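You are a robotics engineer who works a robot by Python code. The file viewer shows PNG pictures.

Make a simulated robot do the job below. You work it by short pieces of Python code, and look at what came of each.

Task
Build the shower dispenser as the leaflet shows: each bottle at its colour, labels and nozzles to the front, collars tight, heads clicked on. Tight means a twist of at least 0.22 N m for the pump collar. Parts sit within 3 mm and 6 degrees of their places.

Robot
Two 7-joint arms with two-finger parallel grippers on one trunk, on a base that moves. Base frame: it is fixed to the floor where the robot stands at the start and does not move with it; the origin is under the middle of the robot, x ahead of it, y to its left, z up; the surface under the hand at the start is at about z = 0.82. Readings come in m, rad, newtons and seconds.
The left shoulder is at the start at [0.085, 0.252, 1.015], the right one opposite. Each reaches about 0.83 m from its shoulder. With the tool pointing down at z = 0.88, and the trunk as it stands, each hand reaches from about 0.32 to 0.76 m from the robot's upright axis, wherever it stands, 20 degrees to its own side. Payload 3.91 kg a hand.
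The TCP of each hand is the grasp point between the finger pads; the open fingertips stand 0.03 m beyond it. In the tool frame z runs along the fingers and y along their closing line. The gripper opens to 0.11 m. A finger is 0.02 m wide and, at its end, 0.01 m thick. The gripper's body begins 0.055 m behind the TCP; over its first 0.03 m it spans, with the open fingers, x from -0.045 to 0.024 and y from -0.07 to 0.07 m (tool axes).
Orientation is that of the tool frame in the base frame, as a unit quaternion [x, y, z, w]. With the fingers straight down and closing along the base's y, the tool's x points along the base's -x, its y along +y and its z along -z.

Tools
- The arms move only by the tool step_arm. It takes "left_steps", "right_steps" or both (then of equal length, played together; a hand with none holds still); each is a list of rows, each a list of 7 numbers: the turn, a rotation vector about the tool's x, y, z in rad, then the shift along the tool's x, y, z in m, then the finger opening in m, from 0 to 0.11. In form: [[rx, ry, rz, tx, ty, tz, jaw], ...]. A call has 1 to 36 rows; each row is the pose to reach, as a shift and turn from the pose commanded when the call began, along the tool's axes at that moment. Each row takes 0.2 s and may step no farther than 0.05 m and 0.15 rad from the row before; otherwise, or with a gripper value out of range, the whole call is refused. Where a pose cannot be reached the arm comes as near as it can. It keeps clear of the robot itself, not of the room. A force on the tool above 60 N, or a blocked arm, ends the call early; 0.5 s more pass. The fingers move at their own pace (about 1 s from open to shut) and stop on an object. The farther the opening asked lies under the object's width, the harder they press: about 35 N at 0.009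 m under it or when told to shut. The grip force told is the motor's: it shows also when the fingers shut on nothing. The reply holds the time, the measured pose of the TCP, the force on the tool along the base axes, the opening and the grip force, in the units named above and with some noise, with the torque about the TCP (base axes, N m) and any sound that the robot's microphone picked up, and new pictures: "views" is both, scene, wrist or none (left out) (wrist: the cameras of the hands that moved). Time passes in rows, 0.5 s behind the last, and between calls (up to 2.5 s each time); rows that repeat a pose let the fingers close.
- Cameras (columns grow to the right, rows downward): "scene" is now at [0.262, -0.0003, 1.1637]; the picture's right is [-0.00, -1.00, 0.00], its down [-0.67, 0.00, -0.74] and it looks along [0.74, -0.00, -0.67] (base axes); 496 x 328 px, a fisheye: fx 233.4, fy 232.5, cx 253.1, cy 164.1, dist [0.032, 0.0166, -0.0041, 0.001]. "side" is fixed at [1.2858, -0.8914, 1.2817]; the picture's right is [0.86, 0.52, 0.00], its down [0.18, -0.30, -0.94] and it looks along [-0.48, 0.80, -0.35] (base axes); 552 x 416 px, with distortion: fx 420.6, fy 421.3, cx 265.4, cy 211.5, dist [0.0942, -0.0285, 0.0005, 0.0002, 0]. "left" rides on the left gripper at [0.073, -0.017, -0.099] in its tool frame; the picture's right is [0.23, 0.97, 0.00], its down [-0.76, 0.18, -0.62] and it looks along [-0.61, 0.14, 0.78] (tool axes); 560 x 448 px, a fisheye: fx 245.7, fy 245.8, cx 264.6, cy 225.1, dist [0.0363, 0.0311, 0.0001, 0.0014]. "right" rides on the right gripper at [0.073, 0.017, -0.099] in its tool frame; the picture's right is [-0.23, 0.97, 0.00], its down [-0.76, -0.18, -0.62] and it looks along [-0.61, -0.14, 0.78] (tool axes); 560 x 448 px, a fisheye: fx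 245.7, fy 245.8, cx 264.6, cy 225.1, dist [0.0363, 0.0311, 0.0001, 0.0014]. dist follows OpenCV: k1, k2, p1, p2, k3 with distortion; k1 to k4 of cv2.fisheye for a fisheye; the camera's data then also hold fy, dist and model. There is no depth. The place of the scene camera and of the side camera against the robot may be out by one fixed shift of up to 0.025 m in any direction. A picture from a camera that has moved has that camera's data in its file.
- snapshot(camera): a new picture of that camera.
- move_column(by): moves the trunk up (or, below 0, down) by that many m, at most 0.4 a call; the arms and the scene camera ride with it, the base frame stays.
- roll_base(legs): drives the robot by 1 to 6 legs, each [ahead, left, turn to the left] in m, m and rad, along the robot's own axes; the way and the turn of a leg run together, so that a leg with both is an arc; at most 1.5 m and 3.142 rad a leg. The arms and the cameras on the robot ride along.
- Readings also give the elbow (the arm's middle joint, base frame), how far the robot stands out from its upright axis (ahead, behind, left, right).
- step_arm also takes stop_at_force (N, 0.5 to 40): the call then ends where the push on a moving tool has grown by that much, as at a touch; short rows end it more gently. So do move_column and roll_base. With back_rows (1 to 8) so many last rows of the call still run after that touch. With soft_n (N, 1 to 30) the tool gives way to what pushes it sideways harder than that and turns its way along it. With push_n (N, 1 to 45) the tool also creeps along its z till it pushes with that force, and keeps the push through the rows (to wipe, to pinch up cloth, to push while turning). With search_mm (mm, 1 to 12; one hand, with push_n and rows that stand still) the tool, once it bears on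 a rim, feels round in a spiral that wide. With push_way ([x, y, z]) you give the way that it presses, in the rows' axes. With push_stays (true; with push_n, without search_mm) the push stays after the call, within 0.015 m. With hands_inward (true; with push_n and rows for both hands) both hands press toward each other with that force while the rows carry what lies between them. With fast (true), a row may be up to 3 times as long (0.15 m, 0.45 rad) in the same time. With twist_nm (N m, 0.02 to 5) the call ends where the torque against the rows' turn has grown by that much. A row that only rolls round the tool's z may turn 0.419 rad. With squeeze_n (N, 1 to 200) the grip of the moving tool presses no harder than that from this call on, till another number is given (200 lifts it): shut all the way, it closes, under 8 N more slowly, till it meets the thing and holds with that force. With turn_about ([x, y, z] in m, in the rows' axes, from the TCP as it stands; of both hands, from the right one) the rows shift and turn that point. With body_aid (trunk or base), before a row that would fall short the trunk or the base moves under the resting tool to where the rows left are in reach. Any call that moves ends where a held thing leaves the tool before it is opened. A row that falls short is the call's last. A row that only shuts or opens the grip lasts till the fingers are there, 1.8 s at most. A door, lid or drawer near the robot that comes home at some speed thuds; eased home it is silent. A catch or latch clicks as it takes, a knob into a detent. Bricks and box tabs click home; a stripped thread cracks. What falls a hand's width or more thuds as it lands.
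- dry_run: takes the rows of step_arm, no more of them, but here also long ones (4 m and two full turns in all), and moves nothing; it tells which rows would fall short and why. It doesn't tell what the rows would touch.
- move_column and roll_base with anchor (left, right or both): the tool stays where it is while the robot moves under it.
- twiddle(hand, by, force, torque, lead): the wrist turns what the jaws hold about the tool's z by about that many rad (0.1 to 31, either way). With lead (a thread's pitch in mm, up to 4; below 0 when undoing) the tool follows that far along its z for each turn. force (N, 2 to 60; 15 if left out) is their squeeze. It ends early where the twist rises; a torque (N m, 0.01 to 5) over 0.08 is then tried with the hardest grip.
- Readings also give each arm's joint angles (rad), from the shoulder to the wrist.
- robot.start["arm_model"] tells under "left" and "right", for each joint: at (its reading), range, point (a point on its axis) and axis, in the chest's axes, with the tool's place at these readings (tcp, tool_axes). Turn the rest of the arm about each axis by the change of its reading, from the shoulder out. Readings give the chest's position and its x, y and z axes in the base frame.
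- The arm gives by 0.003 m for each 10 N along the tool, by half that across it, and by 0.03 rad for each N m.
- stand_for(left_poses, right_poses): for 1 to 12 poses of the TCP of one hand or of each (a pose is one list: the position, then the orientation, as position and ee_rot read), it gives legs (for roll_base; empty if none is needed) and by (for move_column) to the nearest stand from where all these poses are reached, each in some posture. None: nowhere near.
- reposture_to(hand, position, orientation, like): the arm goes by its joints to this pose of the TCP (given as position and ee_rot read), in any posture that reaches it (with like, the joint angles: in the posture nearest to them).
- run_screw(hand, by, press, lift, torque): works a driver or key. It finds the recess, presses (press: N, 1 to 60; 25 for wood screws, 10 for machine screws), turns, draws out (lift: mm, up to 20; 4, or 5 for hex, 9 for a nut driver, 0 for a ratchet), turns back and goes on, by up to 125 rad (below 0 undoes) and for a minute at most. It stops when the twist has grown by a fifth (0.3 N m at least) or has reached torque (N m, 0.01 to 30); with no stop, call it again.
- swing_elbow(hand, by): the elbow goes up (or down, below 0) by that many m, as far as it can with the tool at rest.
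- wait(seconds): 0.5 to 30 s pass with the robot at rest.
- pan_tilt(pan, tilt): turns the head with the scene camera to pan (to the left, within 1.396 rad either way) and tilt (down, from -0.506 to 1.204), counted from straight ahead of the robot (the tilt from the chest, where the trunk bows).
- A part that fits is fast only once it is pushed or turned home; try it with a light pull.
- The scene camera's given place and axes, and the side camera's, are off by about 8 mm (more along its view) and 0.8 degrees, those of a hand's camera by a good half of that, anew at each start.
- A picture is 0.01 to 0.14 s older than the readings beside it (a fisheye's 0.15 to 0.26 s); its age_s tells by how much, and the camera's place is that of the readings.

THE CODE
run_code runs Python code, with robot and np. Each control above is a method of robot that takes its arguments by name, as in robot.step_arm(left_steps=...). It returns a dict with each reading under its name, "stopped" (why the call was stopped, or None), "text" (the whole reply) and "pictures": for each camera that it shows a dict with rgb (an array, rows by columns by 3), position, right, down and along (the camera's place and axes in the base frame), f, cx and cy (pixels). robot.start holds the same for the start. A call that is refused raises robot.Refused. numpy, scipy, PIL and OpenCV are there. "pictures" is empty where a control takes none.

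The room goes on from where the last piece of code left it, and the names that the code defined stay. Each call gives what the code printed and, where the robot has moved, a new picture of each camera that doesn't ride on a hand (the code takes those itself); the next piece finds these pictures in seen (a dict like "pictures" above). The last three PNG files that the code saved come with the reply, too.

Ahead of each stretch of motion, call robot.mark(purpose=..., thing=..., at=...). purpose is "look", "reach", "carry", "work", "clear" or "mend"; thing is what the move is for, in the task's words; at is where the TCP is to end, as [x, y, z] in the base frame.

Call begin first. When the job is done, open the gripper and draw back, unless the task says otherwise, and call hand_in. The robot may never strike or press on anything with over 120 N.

Request:
begin()

```text
The code runs in /workdir/runs/start0.
time: 0.0
left_position: [0.489, 0.09, 1.1371]
left_ee_rot: [0.0, 1.0, 0.0, 0.0]
left_ft_force: [0.7, -0.4, 0.0]
left_wrist_torque: [-0.02, 0.02, 0.0]
left_gripper_width: 0.11
left_gripper_force: 0.2
left_joint angles: [2.714, 0.328, -1.372, 1.358, -1.114, 2.011, -1.957]
left_elbow: [0.3606, 0.3297, 1.184]
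right_position: [0.3783, -0.2067, 1.1058]
right_ee_rot: [0.0, 1.0, 0.0, -0.001]
right_ft_force: [0.2, -0.8, 0.0]
right_wrist_torque: [0.0, 0.0, -0.03]
right_gripper_width: 0.11
right_gripper_force: 0.1
right_joint angles: [0.307, 2.456, 0.922, 1.95, -0.648, 1.578, -2.203]
right_elbow: [0.1797, -0.4424, 1.2722]
trunk travel left (down, up): [-0.275, 0.239]
robot x, y, heading: [-0.0016, 0.0005, -0.003]
stands out: [0.537, 0.319, 0.405, 0.521]
chest position: [0.0687, 0.0002, 1.0278]
chest axes: [[0.82, 0.0, -0.5723], [0.0, 1.0, 0.0], [0.5723, 0.0, 0.82]]
head pan, tilt: [-0.002, 0.731]
at 0 s; pictures: scene, side
```

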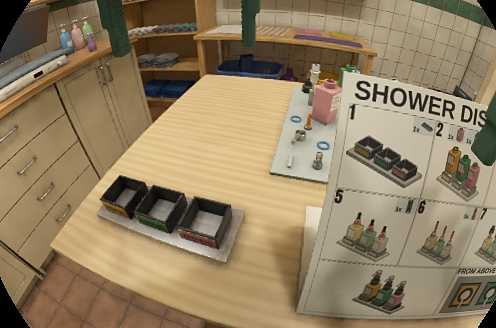

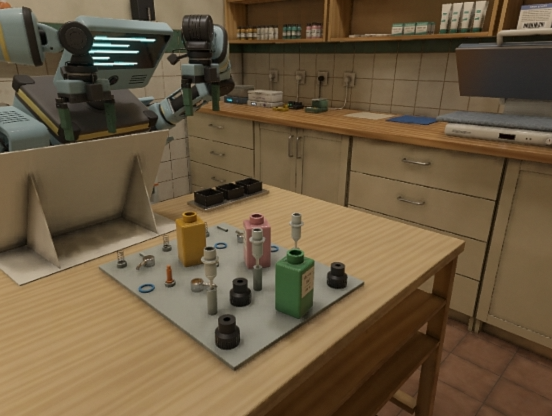

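```python
from PIL import Image
import cv2, os
print(os.getcwd())
print({k:(v if k not in('pictures',) else None) for k,v in robot.start.items() if k!='text'})
def save(pic,name,scale=2,crop=None):
    im=Image.fromarray(pic['rgb'])
    if crop: im=im.crop(crop)
    im=im.resize((int(im.width*scale),int(im.height*scale)),Image.LANCZOS); im.save(name)
P={}
for c in ['scene','side','left','right']:
    r=robot.snapshot(camera=c); P[c]=r['pictures'][c]
    print({k:v for k,v in P[c].items() if k!='rgb'})
save(P['left'],'l.png',2);save(P['right'],'r.png',2);save(P['side'],'s.png',4,(80,160,380,380))
```

```text
/workdir/runs/start0
{'stopped': None, 'time': 0.0, 'left_position': [0.489, 0.09, 1.1371], 'left_ee_rot': [0.0, 1.0, 0.0, 0.0], 'left_ft_force': [0.7, -0.4, 0.0], 'left_wrist_torque': [-0.02, 0.02, 0.0], 'left_gripper_width': 0.11, 'left_gripper_force': 0.2, 'left_joint angles': [2.714, 0.328, -1.372, 1.358, -1.114, 2.011, -1.957], 'left_elbow': [0.3606, 0.3297, 1.184], 'right_position': [0.3783, -0.2067, 1.1058], 'right_ee_rot': [0.0, 1.0, 0.0, -0.001], 'right_ft_force': [0.2, -0.8, 0.0], 'right_wrist_torque': [0.0, 0.0, -0.03], 'right_gripper_width': 0.11, 'right_gripper_force': 0.1, 'right_joint angles': [0.307, 2.456, 0.922, 1.95, -0.648, 1.578, -2.203], 'right_elbow': [0.1797, -0.4424, 1.2722], 'trunk travel left (down, up)': [-0.275, 0.239], 'robot x, y, heading': [-0.0016, 0.0005, -0.003], 'stands out': [0.537, 0.319, 0.405, 0.521], 'chest position': [0.0687, 0.0002, 1.0278], 'chest axes': [[0.82, 0.0, -0.5723], [0.0, 1.0, 0.0], [0.5723, 0.0, 0.82]], 'head pan, tilt': [-0.002, 0.731], 'pictures': None, 'arm_model': {'left': {'at': [2.71329, 0.32795, -1.37131, 1.35717, -1.113, 2.00992, -1.95564], 'range': [[-1.15192, 2.96706], [-0.40143, 2.56563], [-2.56563, 2.56563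], [0.03491, 2.51327], [-2.86234, 2.86234], [-2.00713, 2.00713], [-3.00197, 3.00197]], 'point': [[0.02, 0.182, 0.0], [0.02, 0.252, 0.0], [0.0593, 0.2842, 0.086], [0.1494, 0.3314, 0.2977], [0.1647, 0.2643, 0.374], [0.1721, 0.0891, 0.4876], [0.2036, 0.0891, 0.4425]], 'axis': [[0.0, -1.0, 0.0], [-0.9097, 0.0, 0.4153], [-0.3932, -0.3221, -0.8612], [0.9181, -0.1875, -0.349], [-0.0354, 0.8386, -0.5436], [0.7599, 0.3759, 0.5304], [-0.5725, 0.0004, 0.8199]], 'slides': [False, False, False, False, False, False, False], 'tcp': [0.2809, 0.089, 0.3318], 'tool_axes': [[-0.8199, -0.0005, -0.5725], [-0.0002, 1.0, -0.0006], [0.5725, -0.0004, -0.8199]]}, 'right': {'at': [0.30753, 2.4555, 0.92171, 1.94988, -0.64682, 1.57795, -2.20243], 'range': [[-1.15192, 2.96706], [-0.40143, 2.56563], [-2.56563, 2.56563], [0.03491, 2.51327], [-2.86234, 2.86234], [-2.00713, 2.00713], [-3.00197, 3.00197]], 'point': [[0.02, -0.182, 0.0], [0.02, -0.252, 0.0], [-0.0034, -0.3152, 0.0736], [-0.0453, -0.4443, 0.2653], [0.0001, -0.3758, 0.3271], [0.1003, -0.2072, 0.3989], [0.1318, -0.2072, 0.3538]], 'axis': [[0.0, -1.0, 0.0], [-0.9531, 0.0, -0.3028], [-0.2343, -0.6335, 0.7374], [-0.8752, 0.4677, 0.1237], [0.4799, 0.8071, 0.344], [-0.6617, 0.5904, -0.4622], [0.5727, 0.0, -0.8198]], 'slides': [False, False, False, False, False, False, False], 'tcp': [0.2091, -0.2072, 0.2432], 'tool_axes': [[-0.8198, 0.0, -0.5727], [-0.0001, 1.0, 0.0], [0.5727, 0.0, -0.8198]]}}}
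{'position': array([ 2.6200e-01, -3.0000e-04,  1.1637e+00]), 'right': array([-0.0026, -1.    ,  0.    ]), 'down': array([-0.668 ,  0.0017, -0.7442]), 'along': array([ 0.7442, -0.0019, -0.668 ]), 'f': 233.4, 'cx': 253.1, 'cy': 164.1, 'fy': 232.5, 'dist': array([ 0.032 ,  0.0166, -0.0041,  0.001 ]), 'model': 'fisheye', 'age_s': 0.17}
{'position': array([ 1.2858, -0.8914,  1.2817]), 'right': array([0.8557, 0.5175, 0.    ]), 'down': array([ 0.183 , -0.3026, -0.9354]), 'along': array([-0.484 ,  0.8004, -0.3537]), 'f': 420.6, 'cx': 265.4, 'cy': 211.5, 'fy': 421.3, 'dist': array([ 0.0942, -0.0285,  0.0005,  0.0002,  0.    ]), 'model': 'radial', 'age_s': 0.042}
{'position': array([0.4141, 0.0704, 1.2378]), 'right': array([-2.276e-01,  9.737e-01, -4.000e-04]), 'down': array([0.7608, 0.1781, 0.6241]), 'along': array([ 0.6078,  0.1418, -0.7814]), 'f': 245.7, 'cx': 264.6, 'cy': 225.1, 'fy': 245.8, 'dist': array([0.0363, 0.0311, 0.0001, 0.0014]), 'model': 'fisheye', 'age_s': 0.214}
{'position': array([ 0.3055, -0.1913,  1.2048]), 'right': array([ 2.276e-01,  9.738e-01, -1.000e-04]), 'down': array([ 0.7613, -0.1779,  0.6235]), 'along': array([ 0.6072, -0.1419, -0.7818]), 'f': 245.7, 'cx': 264.6, 'cy': 225.1, 'fy': 245.8, 'dist': array([0.0363, 0.0311, 0.0001, 0.0014]), 'model': 'fisheye', 'age_s': 0.17}
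at 0 s; pictures: l.png, r.png, s.png
```

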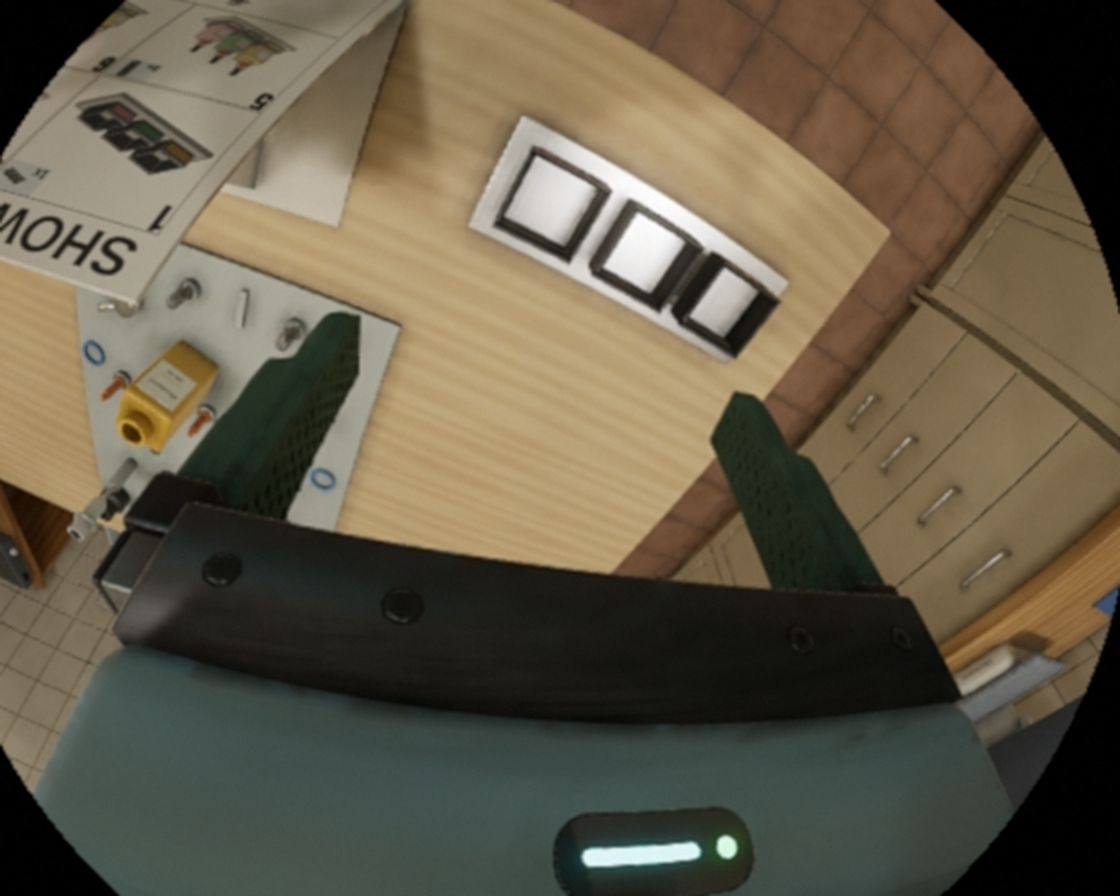

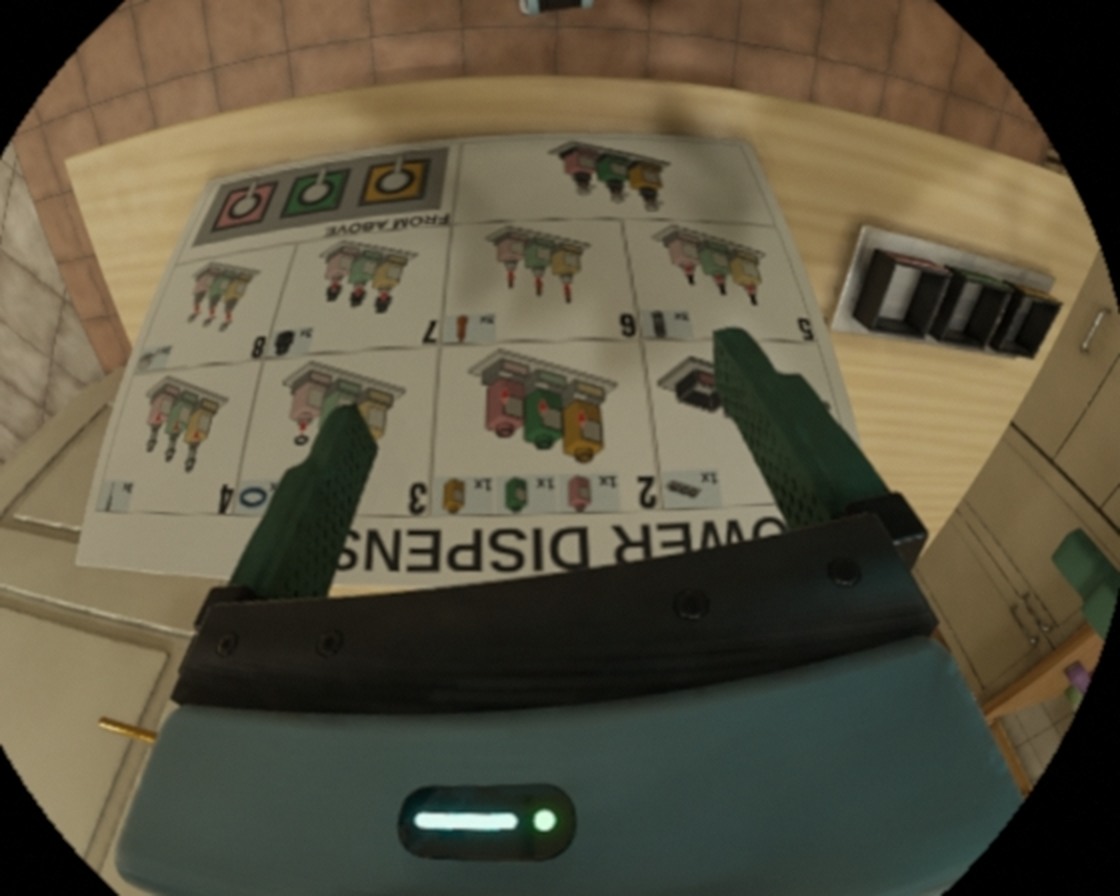

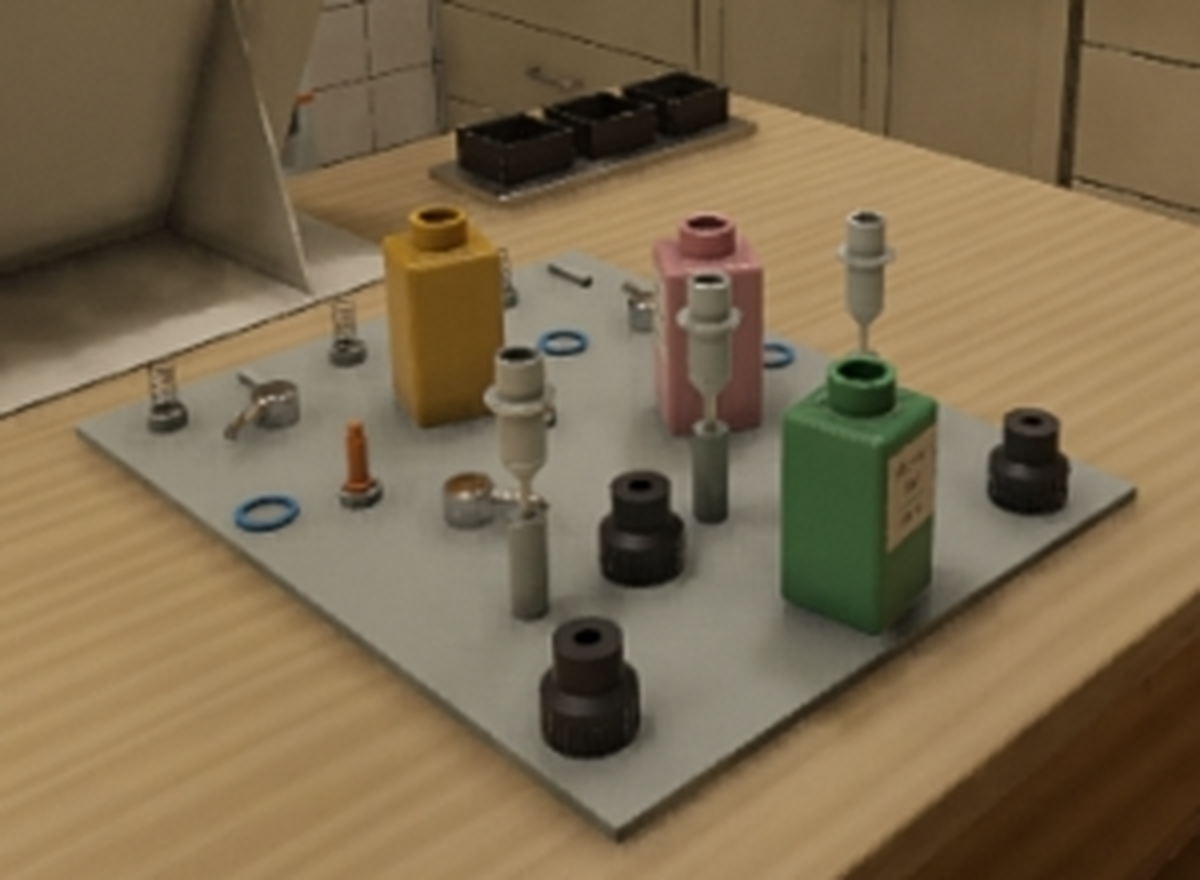

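```python
robot.mark(purpose="look",thing="leaflet",at=[0.3783,-0.2067,1.1058])
r=robot.pan_tilt(pan=-0.72,tilt=0.66)
print(r['text'])
P['scene_leaf']=r['pictures']['scene']
save(P['scene_leaf'],'a.png',3)
Image.fromarray(P['right']['rgb']).rotate(180).crop((110,130,540,400)).resize((1720,1080),Image.LANCZOS).save('b.png')
```

```text
time: 1.5
left_position: [0.489, 0.09, 1.1371]
left_ee_rot: [0.0, 1.0, 0.0, 0.0]
left_ft_force: [-0.7, 0.3, -0.9]
left_wrist_torque: [0.01, 0.04, -0.01]
left_gripper_width: 0.11
left_gripper_force: 0.0
left_joint angles: [2.714, 0.328, -1.372, 1.358, -1.114, 2.011, -1.957]
left_elbow: [0.3606, 0.3297, 1.184]
right_position: [0.3783, -0.2067, 1.1058]
right_ee_rot: [0.0, 1.0, 0.0, -0.001]
right_ft_force: [-0.1, 0.2, 0.5]
right_wrist_torque: [0.0, 0.0, -0.02]
right_gripper_width: 0.11
right_gripper_force: 0.1
right_joint angles: [0.307, 2.456, 0.922, 1.95, -0.648, 1.578, -2.203]
right_elbow: [0.1797, -0.4424, 1.2722]
trunk travel left (down, up): [-0.275, 0.239]
robot x, y, heading: [-0.0016, 0.0005, -0.003]
stands out: [0.537, 0.319, 0.405, 0.521]
chest position: [0.0687, 0.0002, 1.0278]
chest axes: [[0.82, 0.0, -0.5723], [0.0, 1.0, 0.0], [0.5723, 0.0, 0.82]]
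head pan, tilt: [-0.719, 0.661]
at 1 s; pictures: scene, side, a.png, b.png
```

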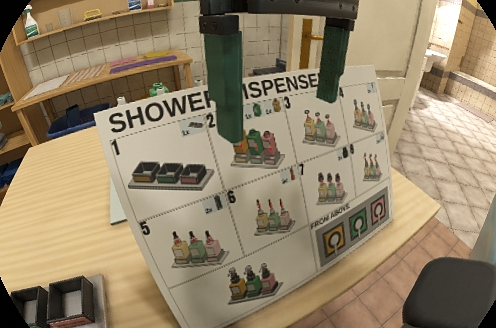

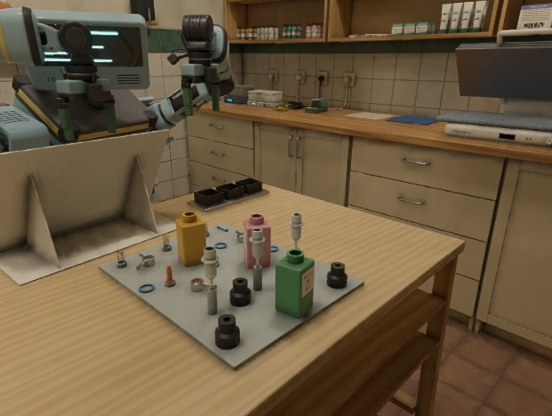

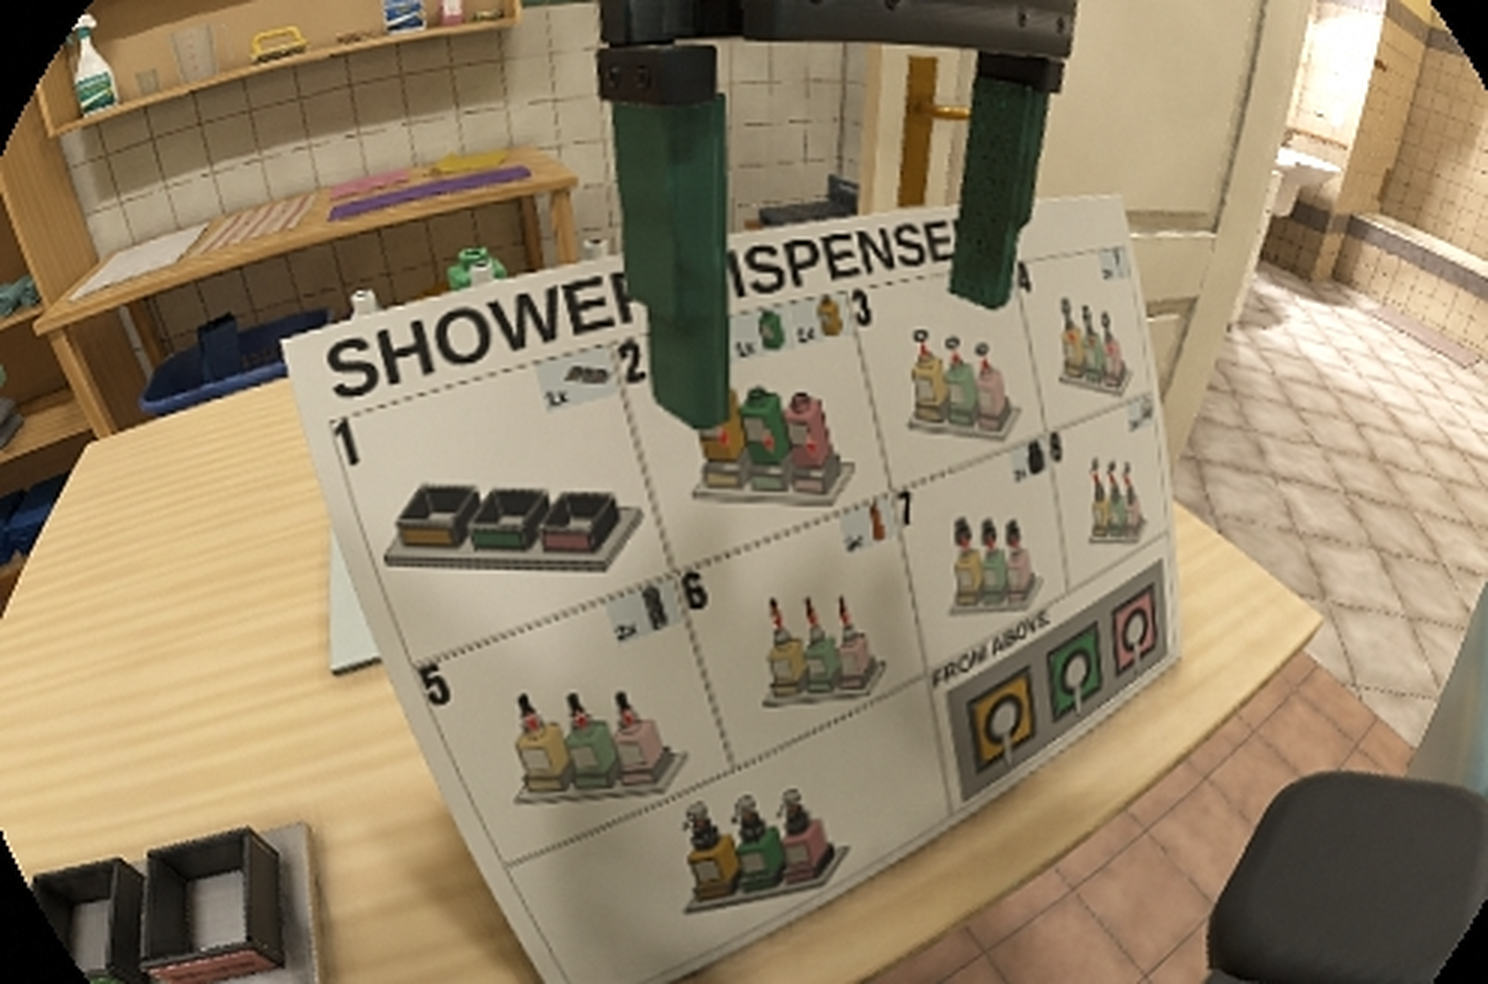

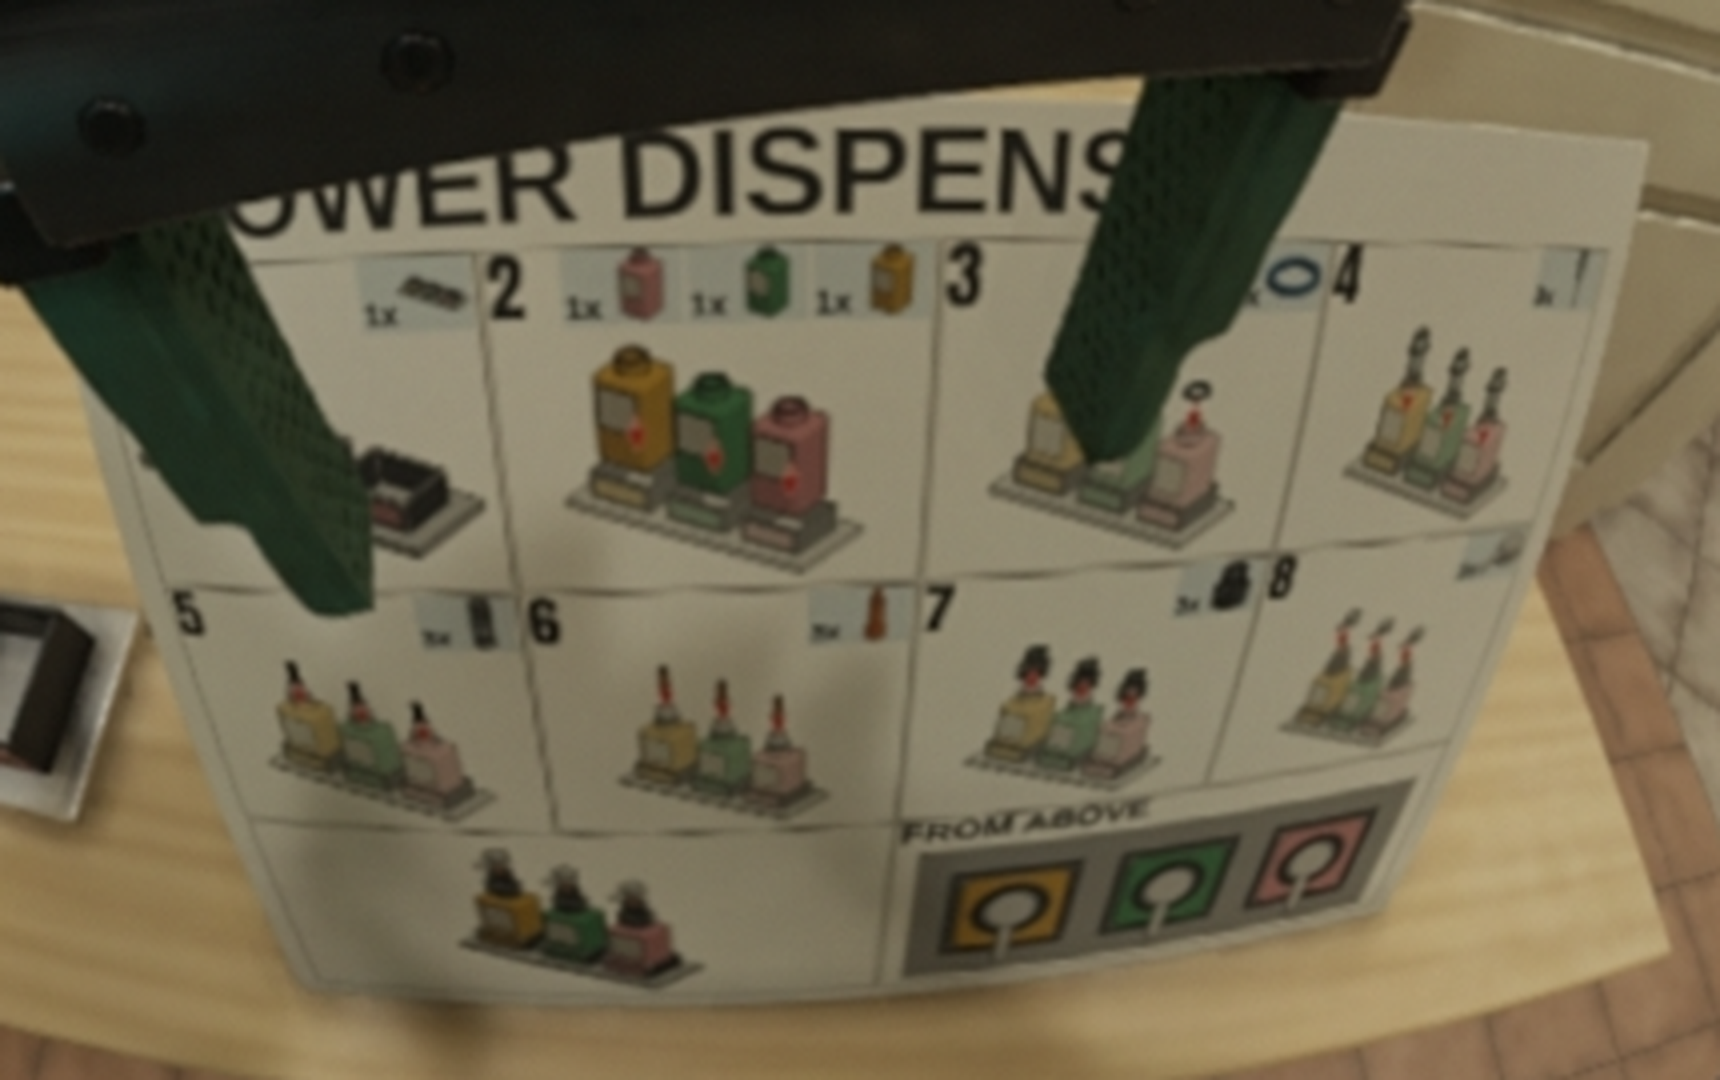

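```python
from scipy.spatial.transform import Rotation as Rot
from scipy.optimize import least_squares
np.set_printoptions(precision=4,suppress=True,linewidth=150)
def KD(p): return np.array([[p['f'],0,p['cx']],[0,p['fy'],p['cy']],[0,0,1.]]),np.array(p['dist'],float)
def Rc(p):
    M=np.array([p['right'],p['down'],p['along']],float).T
    u,s,vt=np.linalg.svd(M); return u@vt
def rays(p,uv):
    uv=np.array(uv,float).reshape(-1,2);K,D=KD(p)
    if p['model']=='fisheye':
        x=(uv[:,0]-K[0,2])/K[0,0];y=(uv[:,1]-K[1,2])/K[1,1];rd=np.hypot(x,y);t=rd.copy()
        for i in range(20):
            f=t*(1+D[0]*t**2+D[1]*t**4+D[2]*t**6+D[3]*t**8)-rd
            t-=f/(1+3*D[0]*t**2+5*D[1]*t**4+7*D[2]*t**6+9*D[3]*t**8)
        s=np.sin(t)/np.maximum(rd,1e-9); d=np.c_[x*s,y*s,np.cos(t)]
    else:
        n=cv2.undistortPoints(uv.reshape(-1,1,2),K,D).reshape(-1,2); d=np.c_[n,np.ones(len(n))]; d/=np.linalg.norm(d,axis=1)[:,None]
    return d@Rc(p).T
def proj(p,X):
    X=np.array(X,float).reshape(-1,3);K,D=KD(p);c=(X-p['position'])@Rc(p)
    if p['model']=='fisheye':
        r=np.hypot(c[:,0],c[:,1]);t=np.arctan2(r,c[:,2]);td=t*(1+D[0]*t**2+D[1]*t**4+D[2]*t**6+D[3]*t**8);s=td/np.maximum(r,1e-12)
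        return np.c_[K[0,0]*c[:,0]*s+K[0,2],K[1,1]*c[:,1]*s+K[1,2]]
    x=c[:,0]/c[:,2];y=c[:,1]/c[:,2];r2=x*x+y*y;k=1+D[0]*r2+D[1]*r2**2+D[4]*r2**3
    return np.c_[K[0,0]*(x*k+2*D[2]*x*y+D[3]*(r2+2*x*x))+K[0,2],K[1,1]*(y*k+D[2]*(r2+2*y*y)+2*D[3]*x*y)+K[1,2]]
def onz(p,uv,z):
    d=rays(p,uv);o=np.array(p['position']);return o+d*((z-o[2])/d[:,2])[:,None]
def tri(obs):
    A=np.zeros((3,3));b=np.zeros(3)
    for p,uv in obs:
        d=rays(p,uv)[0];M=np.eye(3)-np.outer(d,d);A+=M;b+=M@p['position']
    X=np.linalg.solve(A,b);return X,[np.round(proj(p,X)[0]-uv,1) for p,uv in obs]
def ortho(p,z,x0,x1,y0,y1,res=0.001):
    # picture: up=+x, left=+y
    xs=np.arange(x1,x0,-res);ys=np.arange(y1,y0,-res);Y,X=np.meshgrid(ys,xs)
    uv=proj(p,np.c_[X.ravel(),Y.ravel(),np.full(X.size,z)]).astype(np.float32)
    return cv2.remap(p['rgb'],uv[:,0].reshape(X.shape),uv[:,1].reshape(X.shape),cv2.INTER_CUBIC)
def grid(im,x0,x1,y0,y1,res,step=0.1):
    im=im.copy()
    for x in np.arange(np.ceil(x0/step)*step,x1,step):
        v=int(round((x1-x)/res));cv2.line(im,(0,v),(im.shape[1],v),(255,0,0),1);cv2.putText(im,'%.2f'%x,(2,v-2),0,0.45,(255,255,255),1)
    for y in np.arange(np.ceil(y0/step)*step,y1,step):
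        u=int(round((y1-y)/res));cv2.line(im,(u,0),(u,im.shape[0]),(255,0,0),1);cv2.putText(im,'%.2f'%y,(u+2,12),0,0.45,(255,255,255),1)
    return im
B=(0.2,1.3,-0.9,0.6,0.0015)
for n,c in zip('abc',['scene','side','left']):
    Image.fromarray(grid(ortho(P[c],0.82,*B),*B)).save(n+'.png')
```

```text
at 1 s; pictures: a.png, b.png, c.png
```

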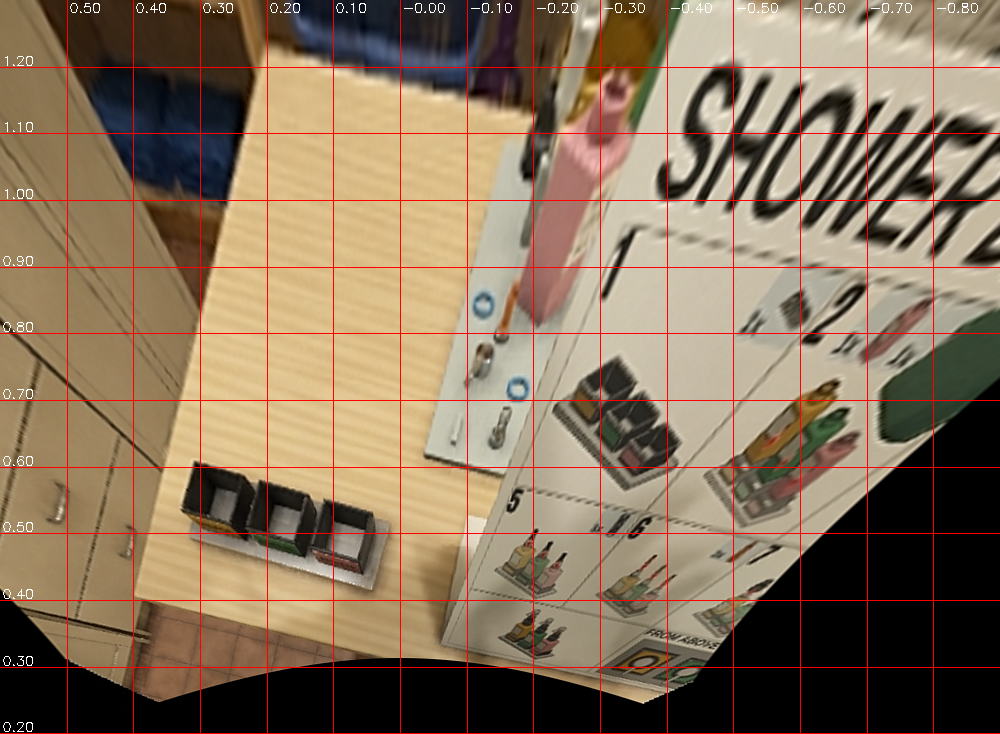

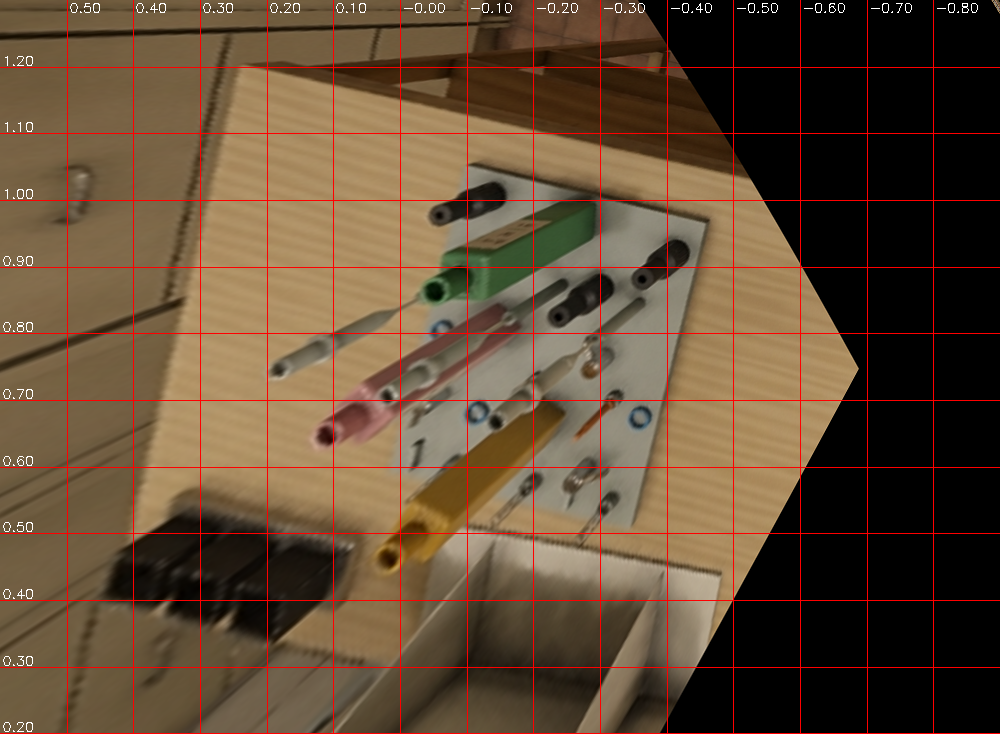

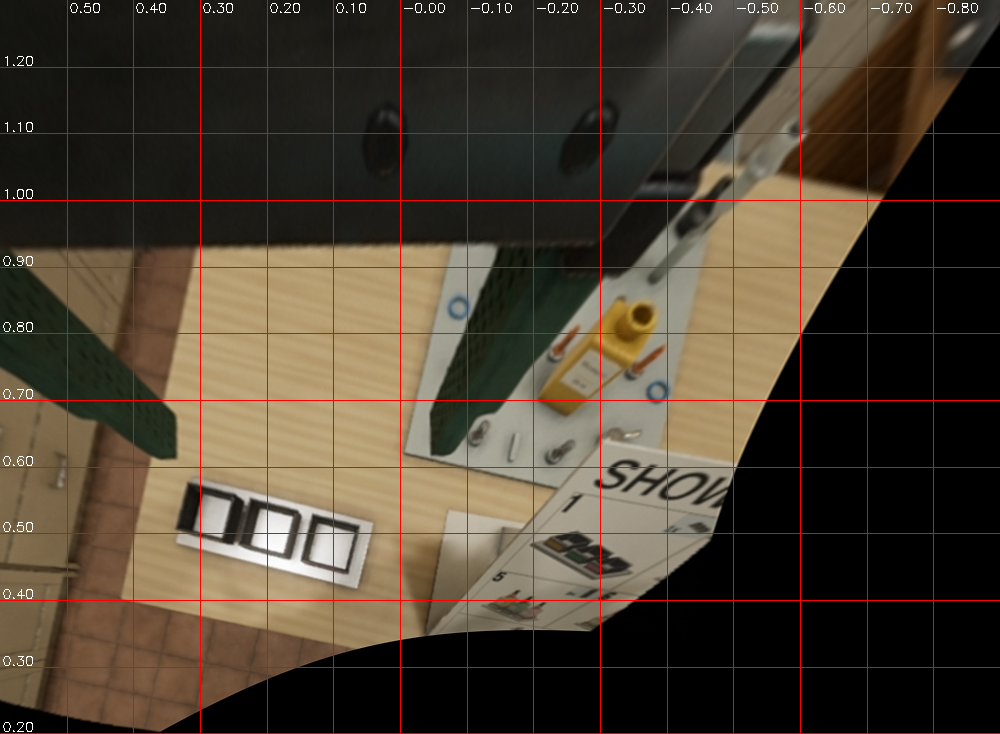

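```python
print('leaflet TL',tri([(P['left'],(68.5,151.5)),(P['scene'],(345,73)),(P['scene_leaf'],(94.5,113))]))
print('leaflet TR',tri([(P['right'],(38.5,282)),(P['scene_leaf'],(374,65))]))
B=(-0.8,2.6,-1.8,2.0,0.004)
for n,c in zip('abc',['scene','side','left']):
    Image.fromarray(grid(ortho(P[c],0.0,*B),*B,step=0.25)).save(n+'.png')
Q=[0,1,0,0]
hold=[[0.53,0.28,1.0]+Q,[0.49,0.10,1.0]+Q]
for name,ps in dict(y=[[0.71,-0.235,0.93]],p=[[0.83,-0.17,0.93]],g=[[0.98,-0.28,0.93]],c=[[0.94,-0.43,0.87]],s=[[0.58,-0.34,0.87]]).items():
    for h in ['left','right']:
        for hh in ([],hold):
            r=robot.stand_for(**{h+'_poses':[p+Q for p in ps]+hh})
            print(name,h,len(hh),r['text'][:300])
```

```text
leaflet TL (array([ 0.4984, -0.0841,  1.0822]), [array([-15.4,  -1.8]), array([-14.3,   0.6]), array([4.6, 1.6])])
leaflet TR (array([ 0.3819, -0.4232,  1.1064]), [array([-12.8, -13.3]), array([-10.,  -4.])])
y left 0 legs: [[0.075, -0.15, 0.0], [0.0, 0.0, -0.524]]
by: 0.0
y left 2 legs: [[0.075, -0.15, 0.0], [0.0, 0.0, -0.524]]
by: 0.0
y right 0 legs: [[0.15, 0.0, 0.0]]
by: 0.0
y right 2 legs: [[0.15, 0.15, 0.0]]
by: 0.0
p left 0 legs: [[0.075, -0.15, 0.0], [0.0, 0.0, -1.047]]
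by: 0.0
p left 2 legs: [[0.075, -0.15, 0.0], [0.0, 0.0, -1.047]]
by: 0.0
p right 0 legs: [[0.15, 0.075, 0.0], [0.0, 0.0, 0.524]]
by: 0.0
p right 2 legs: [[0.15, 0.075, 0.0], [0.0, 0.0, 0.524]]
by: 0.0
g left 0 legs: [[1.2, -0.975, 0.0], [0.0, 0.0, 0.262]]
by: 0.0
g left 2 legs: None
by: None
g right 0 legs: None
by: None
g right 2 legs: None
by: None
c left 0 legs: [[0.45, -0.975, 0.0]]
by: 0.1
c left 2 legs: None
by: None
c right 0 legs: [[0.45, -0.975, 0.0], [0.0, 0.0, 1.571]]
by: 0.0
c right 2 legs: None
by: None
s left 0 legs: [[0.075, -0.3, 0.0]]
by: 0.0
s left 2 legs: [[0.075, -0.225, 0.0], [0.0, 0.0, -0.262]]
by: 0.0
s right 0 legs: []
by: 0.0
s right 2 legs: [[0.15, 0.15, 0.0]]
by: 0.0
at 1 s; pictures: scene, side, a.png, b.png, c.png
```

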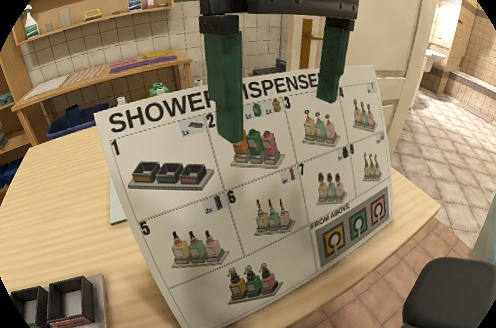

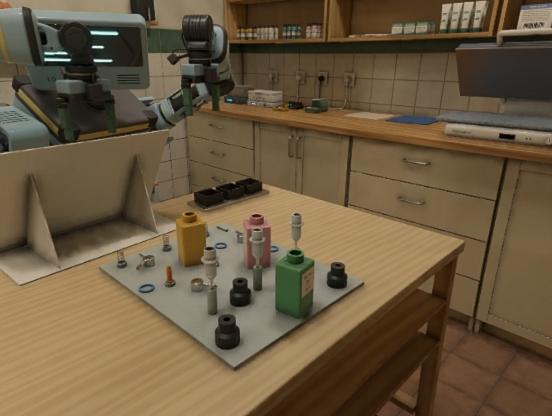

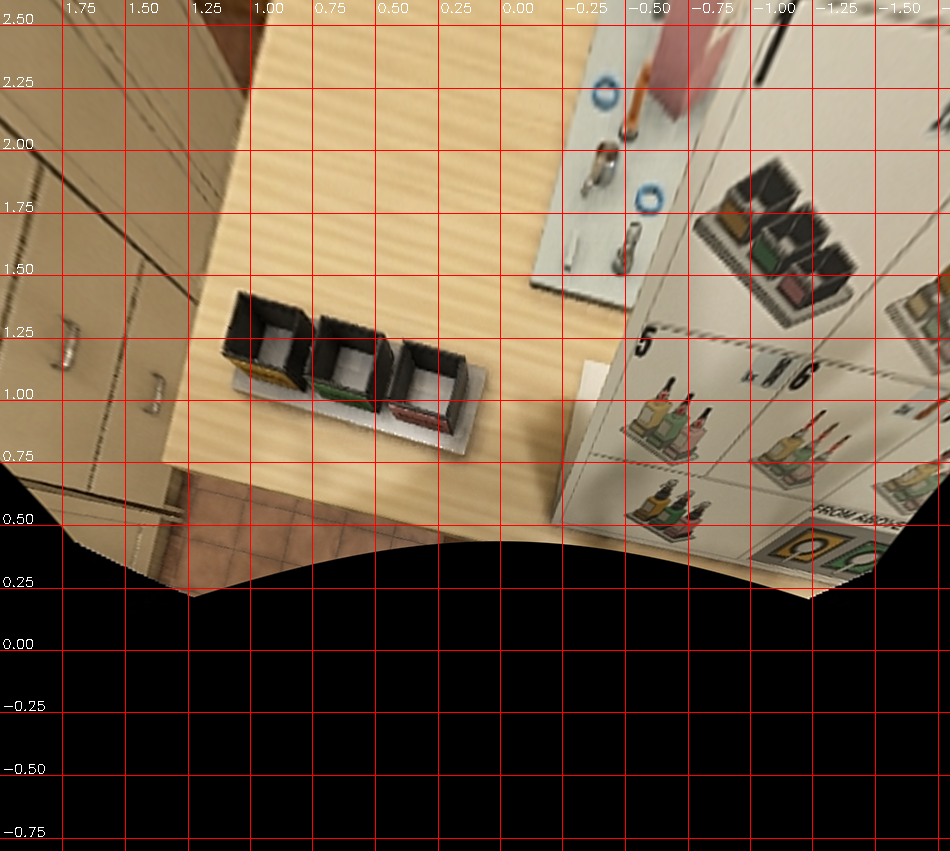

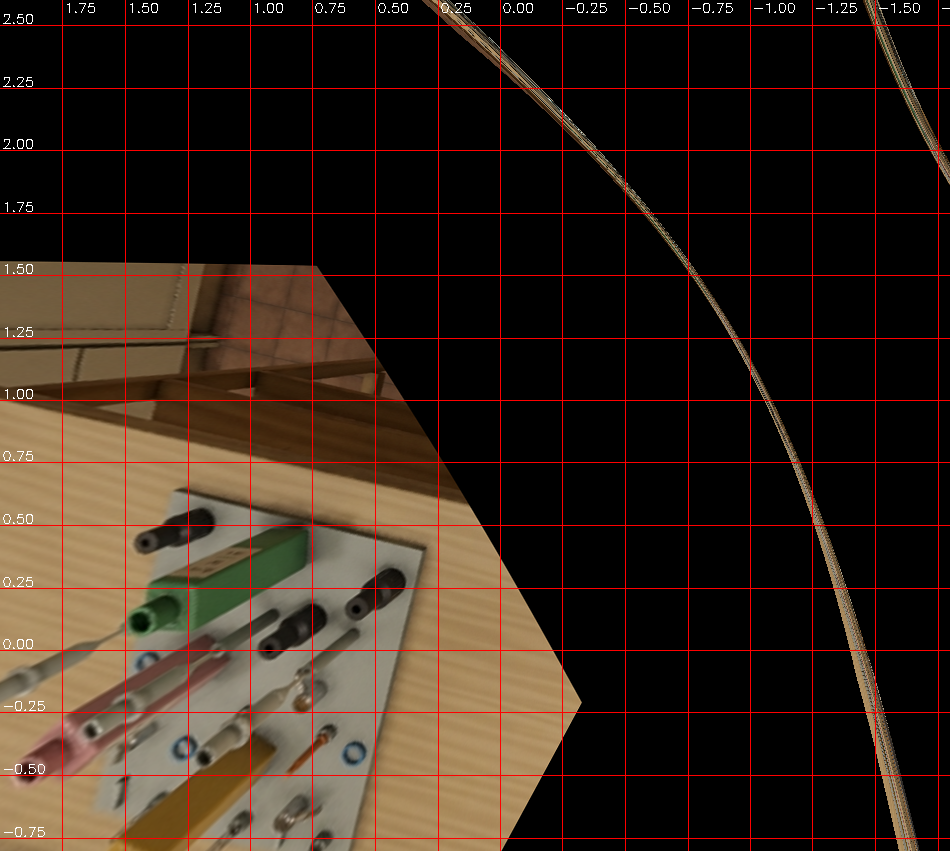

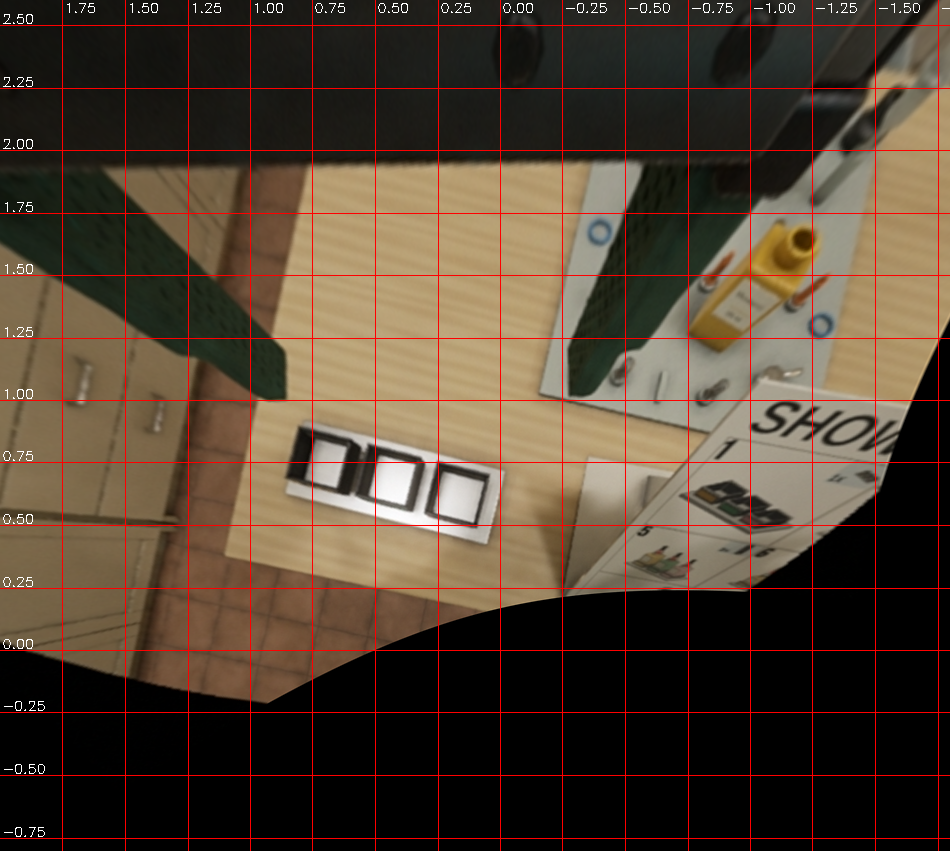

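```python
import time
TH=np.radians(-13); Ru=np.array([[np.cos(TH),-np.sin(TH)],[np.sin(TH),np.cos(TH)]])
def uv2xy(u,v): return Ru@np.array([u,v])
def xy2uv(x,y): return Ru.T@np.array([x,y])
print('near right corner',xy2uv(*onz(P['right'],[(33,80)],0.82)[0,:2]))
def qdown(yaw,tilt=0):
    # yaw 0: tool x along -X ; tilt>0: fingers lean toward the yaw direction
    return (Rot.from_euler('z',yaw)*Rot.from_euler('y',-tilt)*Rot.from_quat([0,1,0,0]))
def show(r):
    l=r.get('legs')
    if not l: return str(l),r.get('by')
    x=sum(a[0] for a in l);y=sum(a[1] for a in l);t=sum(a[2] for a in l)
    return 'xy %.2f %.2f uv %.2f %.2f head %.0f by %s'%(x,y,*xy2uv(x,y),np.degrees(t),r['by'])
for u,v in [(1.1,0.45),(1.1,0.3),(1.1,0.15),(1.1,0.0),(1.3,0.6),(1.5,0.8),(1.7,0.8),(1.0,1.3),(1.5,0.2),(1.0,-0.05),(0.95,-0.05),(0.9,-0.05)]:
    for h in ['left','right']:
        t=time.time()
        r=robot.stand_for(**{h+'_poses':[list(uv2xy(u,v))+[0.93]+list(qdown(-0.8).as_quat())]})
        print(u,v,h,show(r),round(time.time()-t,1))
```

```text
near right corner [ 0.3186 -0.527 ]
1.1 0.45 left xy 0.90 0.60 uv 0.74 0.79 head -60 by 0.0 0.4
1.1 0.45 right xy 0.68 0.68 uv 0.51 0.81 head 0 by 0.0 0.3
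1.1 0.3 left xy 0.90 0.60 uv 0.74 0.79 head -90 by 0.0 0.5
1.1 0.3 right xy 0.75 0.68 uv 0.58 0.83 head 0 by 0.0 0.4
1.1 0.15 left ('None', None) 0.4
1.1 0.15 right xy 0.90 0.60 uv 0.74 0.79 head 0 by 0.0 0.5
1.1 0.0 left xy 1.20 -0.97 uv 1.39 -0.68 head 0 by 0.1 0.5
1.1 0.0 right xy 0.97 0.60 uv 0.82 0.80 head 0 by 0.1 0.5
1.3 0.6 left xy 1.05 0.60 uv 0.89 0.82 head -30 by 0.0 0.4
1.3 0.6 right xy 0.90 0.60 uv 0.74 0.79 head 0 by 0.0 0.3
1.5 0.8 left xy 1.20 0.60 uv 1.03 0.85 head -15 by 0.0 0.3
1.5 0.8 right xy 1.12 0.60 uv 0.96 0.84 head 0 by 0.0 0.3
1.7 0.8 left xy 1.20 0.60 uv 1.03 0.85 head -60 by 0.0 0.3
1.7 0.8 right xy 1.20 0.60 uv 1.03 0.85 head 15 by 0.0 0.3
1.0 1.3 left xy 0.75 0.68 uv 0.58 0.83 head 0 by 0.0 0.3
1.0 1.3 right xy 0.90 0.82 uv 0.69 1.01 head 15 by 0.0 0.3
1.5 0.2 left ('None', None) 0.3
1.5 0.2 right xy 1.20 0.60 uv 1.03 0.85 head 0 by 0.0 0.3
1.0 -0.05 left xy 1.20 -0.97 uv 1.39 -0.68 head 15 by 0.0 0.5
1.0 -0.05 right ('None', None) 0.5
0.95 -0.05 left xy 0.15 0.00 uv 0.15 0.03 head -90 by 0.2 0.5
0.95 -0.05 right xy 0.15 0.00 uv 0.15 0.03 head 30 by 0.1 0.5
0.9 -0.05 left xy 0.15 0.00 uv 0.15 0.03 head -90 by 0.2 0.5
0.9 -0.05 right xy 0.15 0.00 uv 0.15 0.03 head 30 by 0.1 0.6
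at 1 s; pictures: scene, side
```

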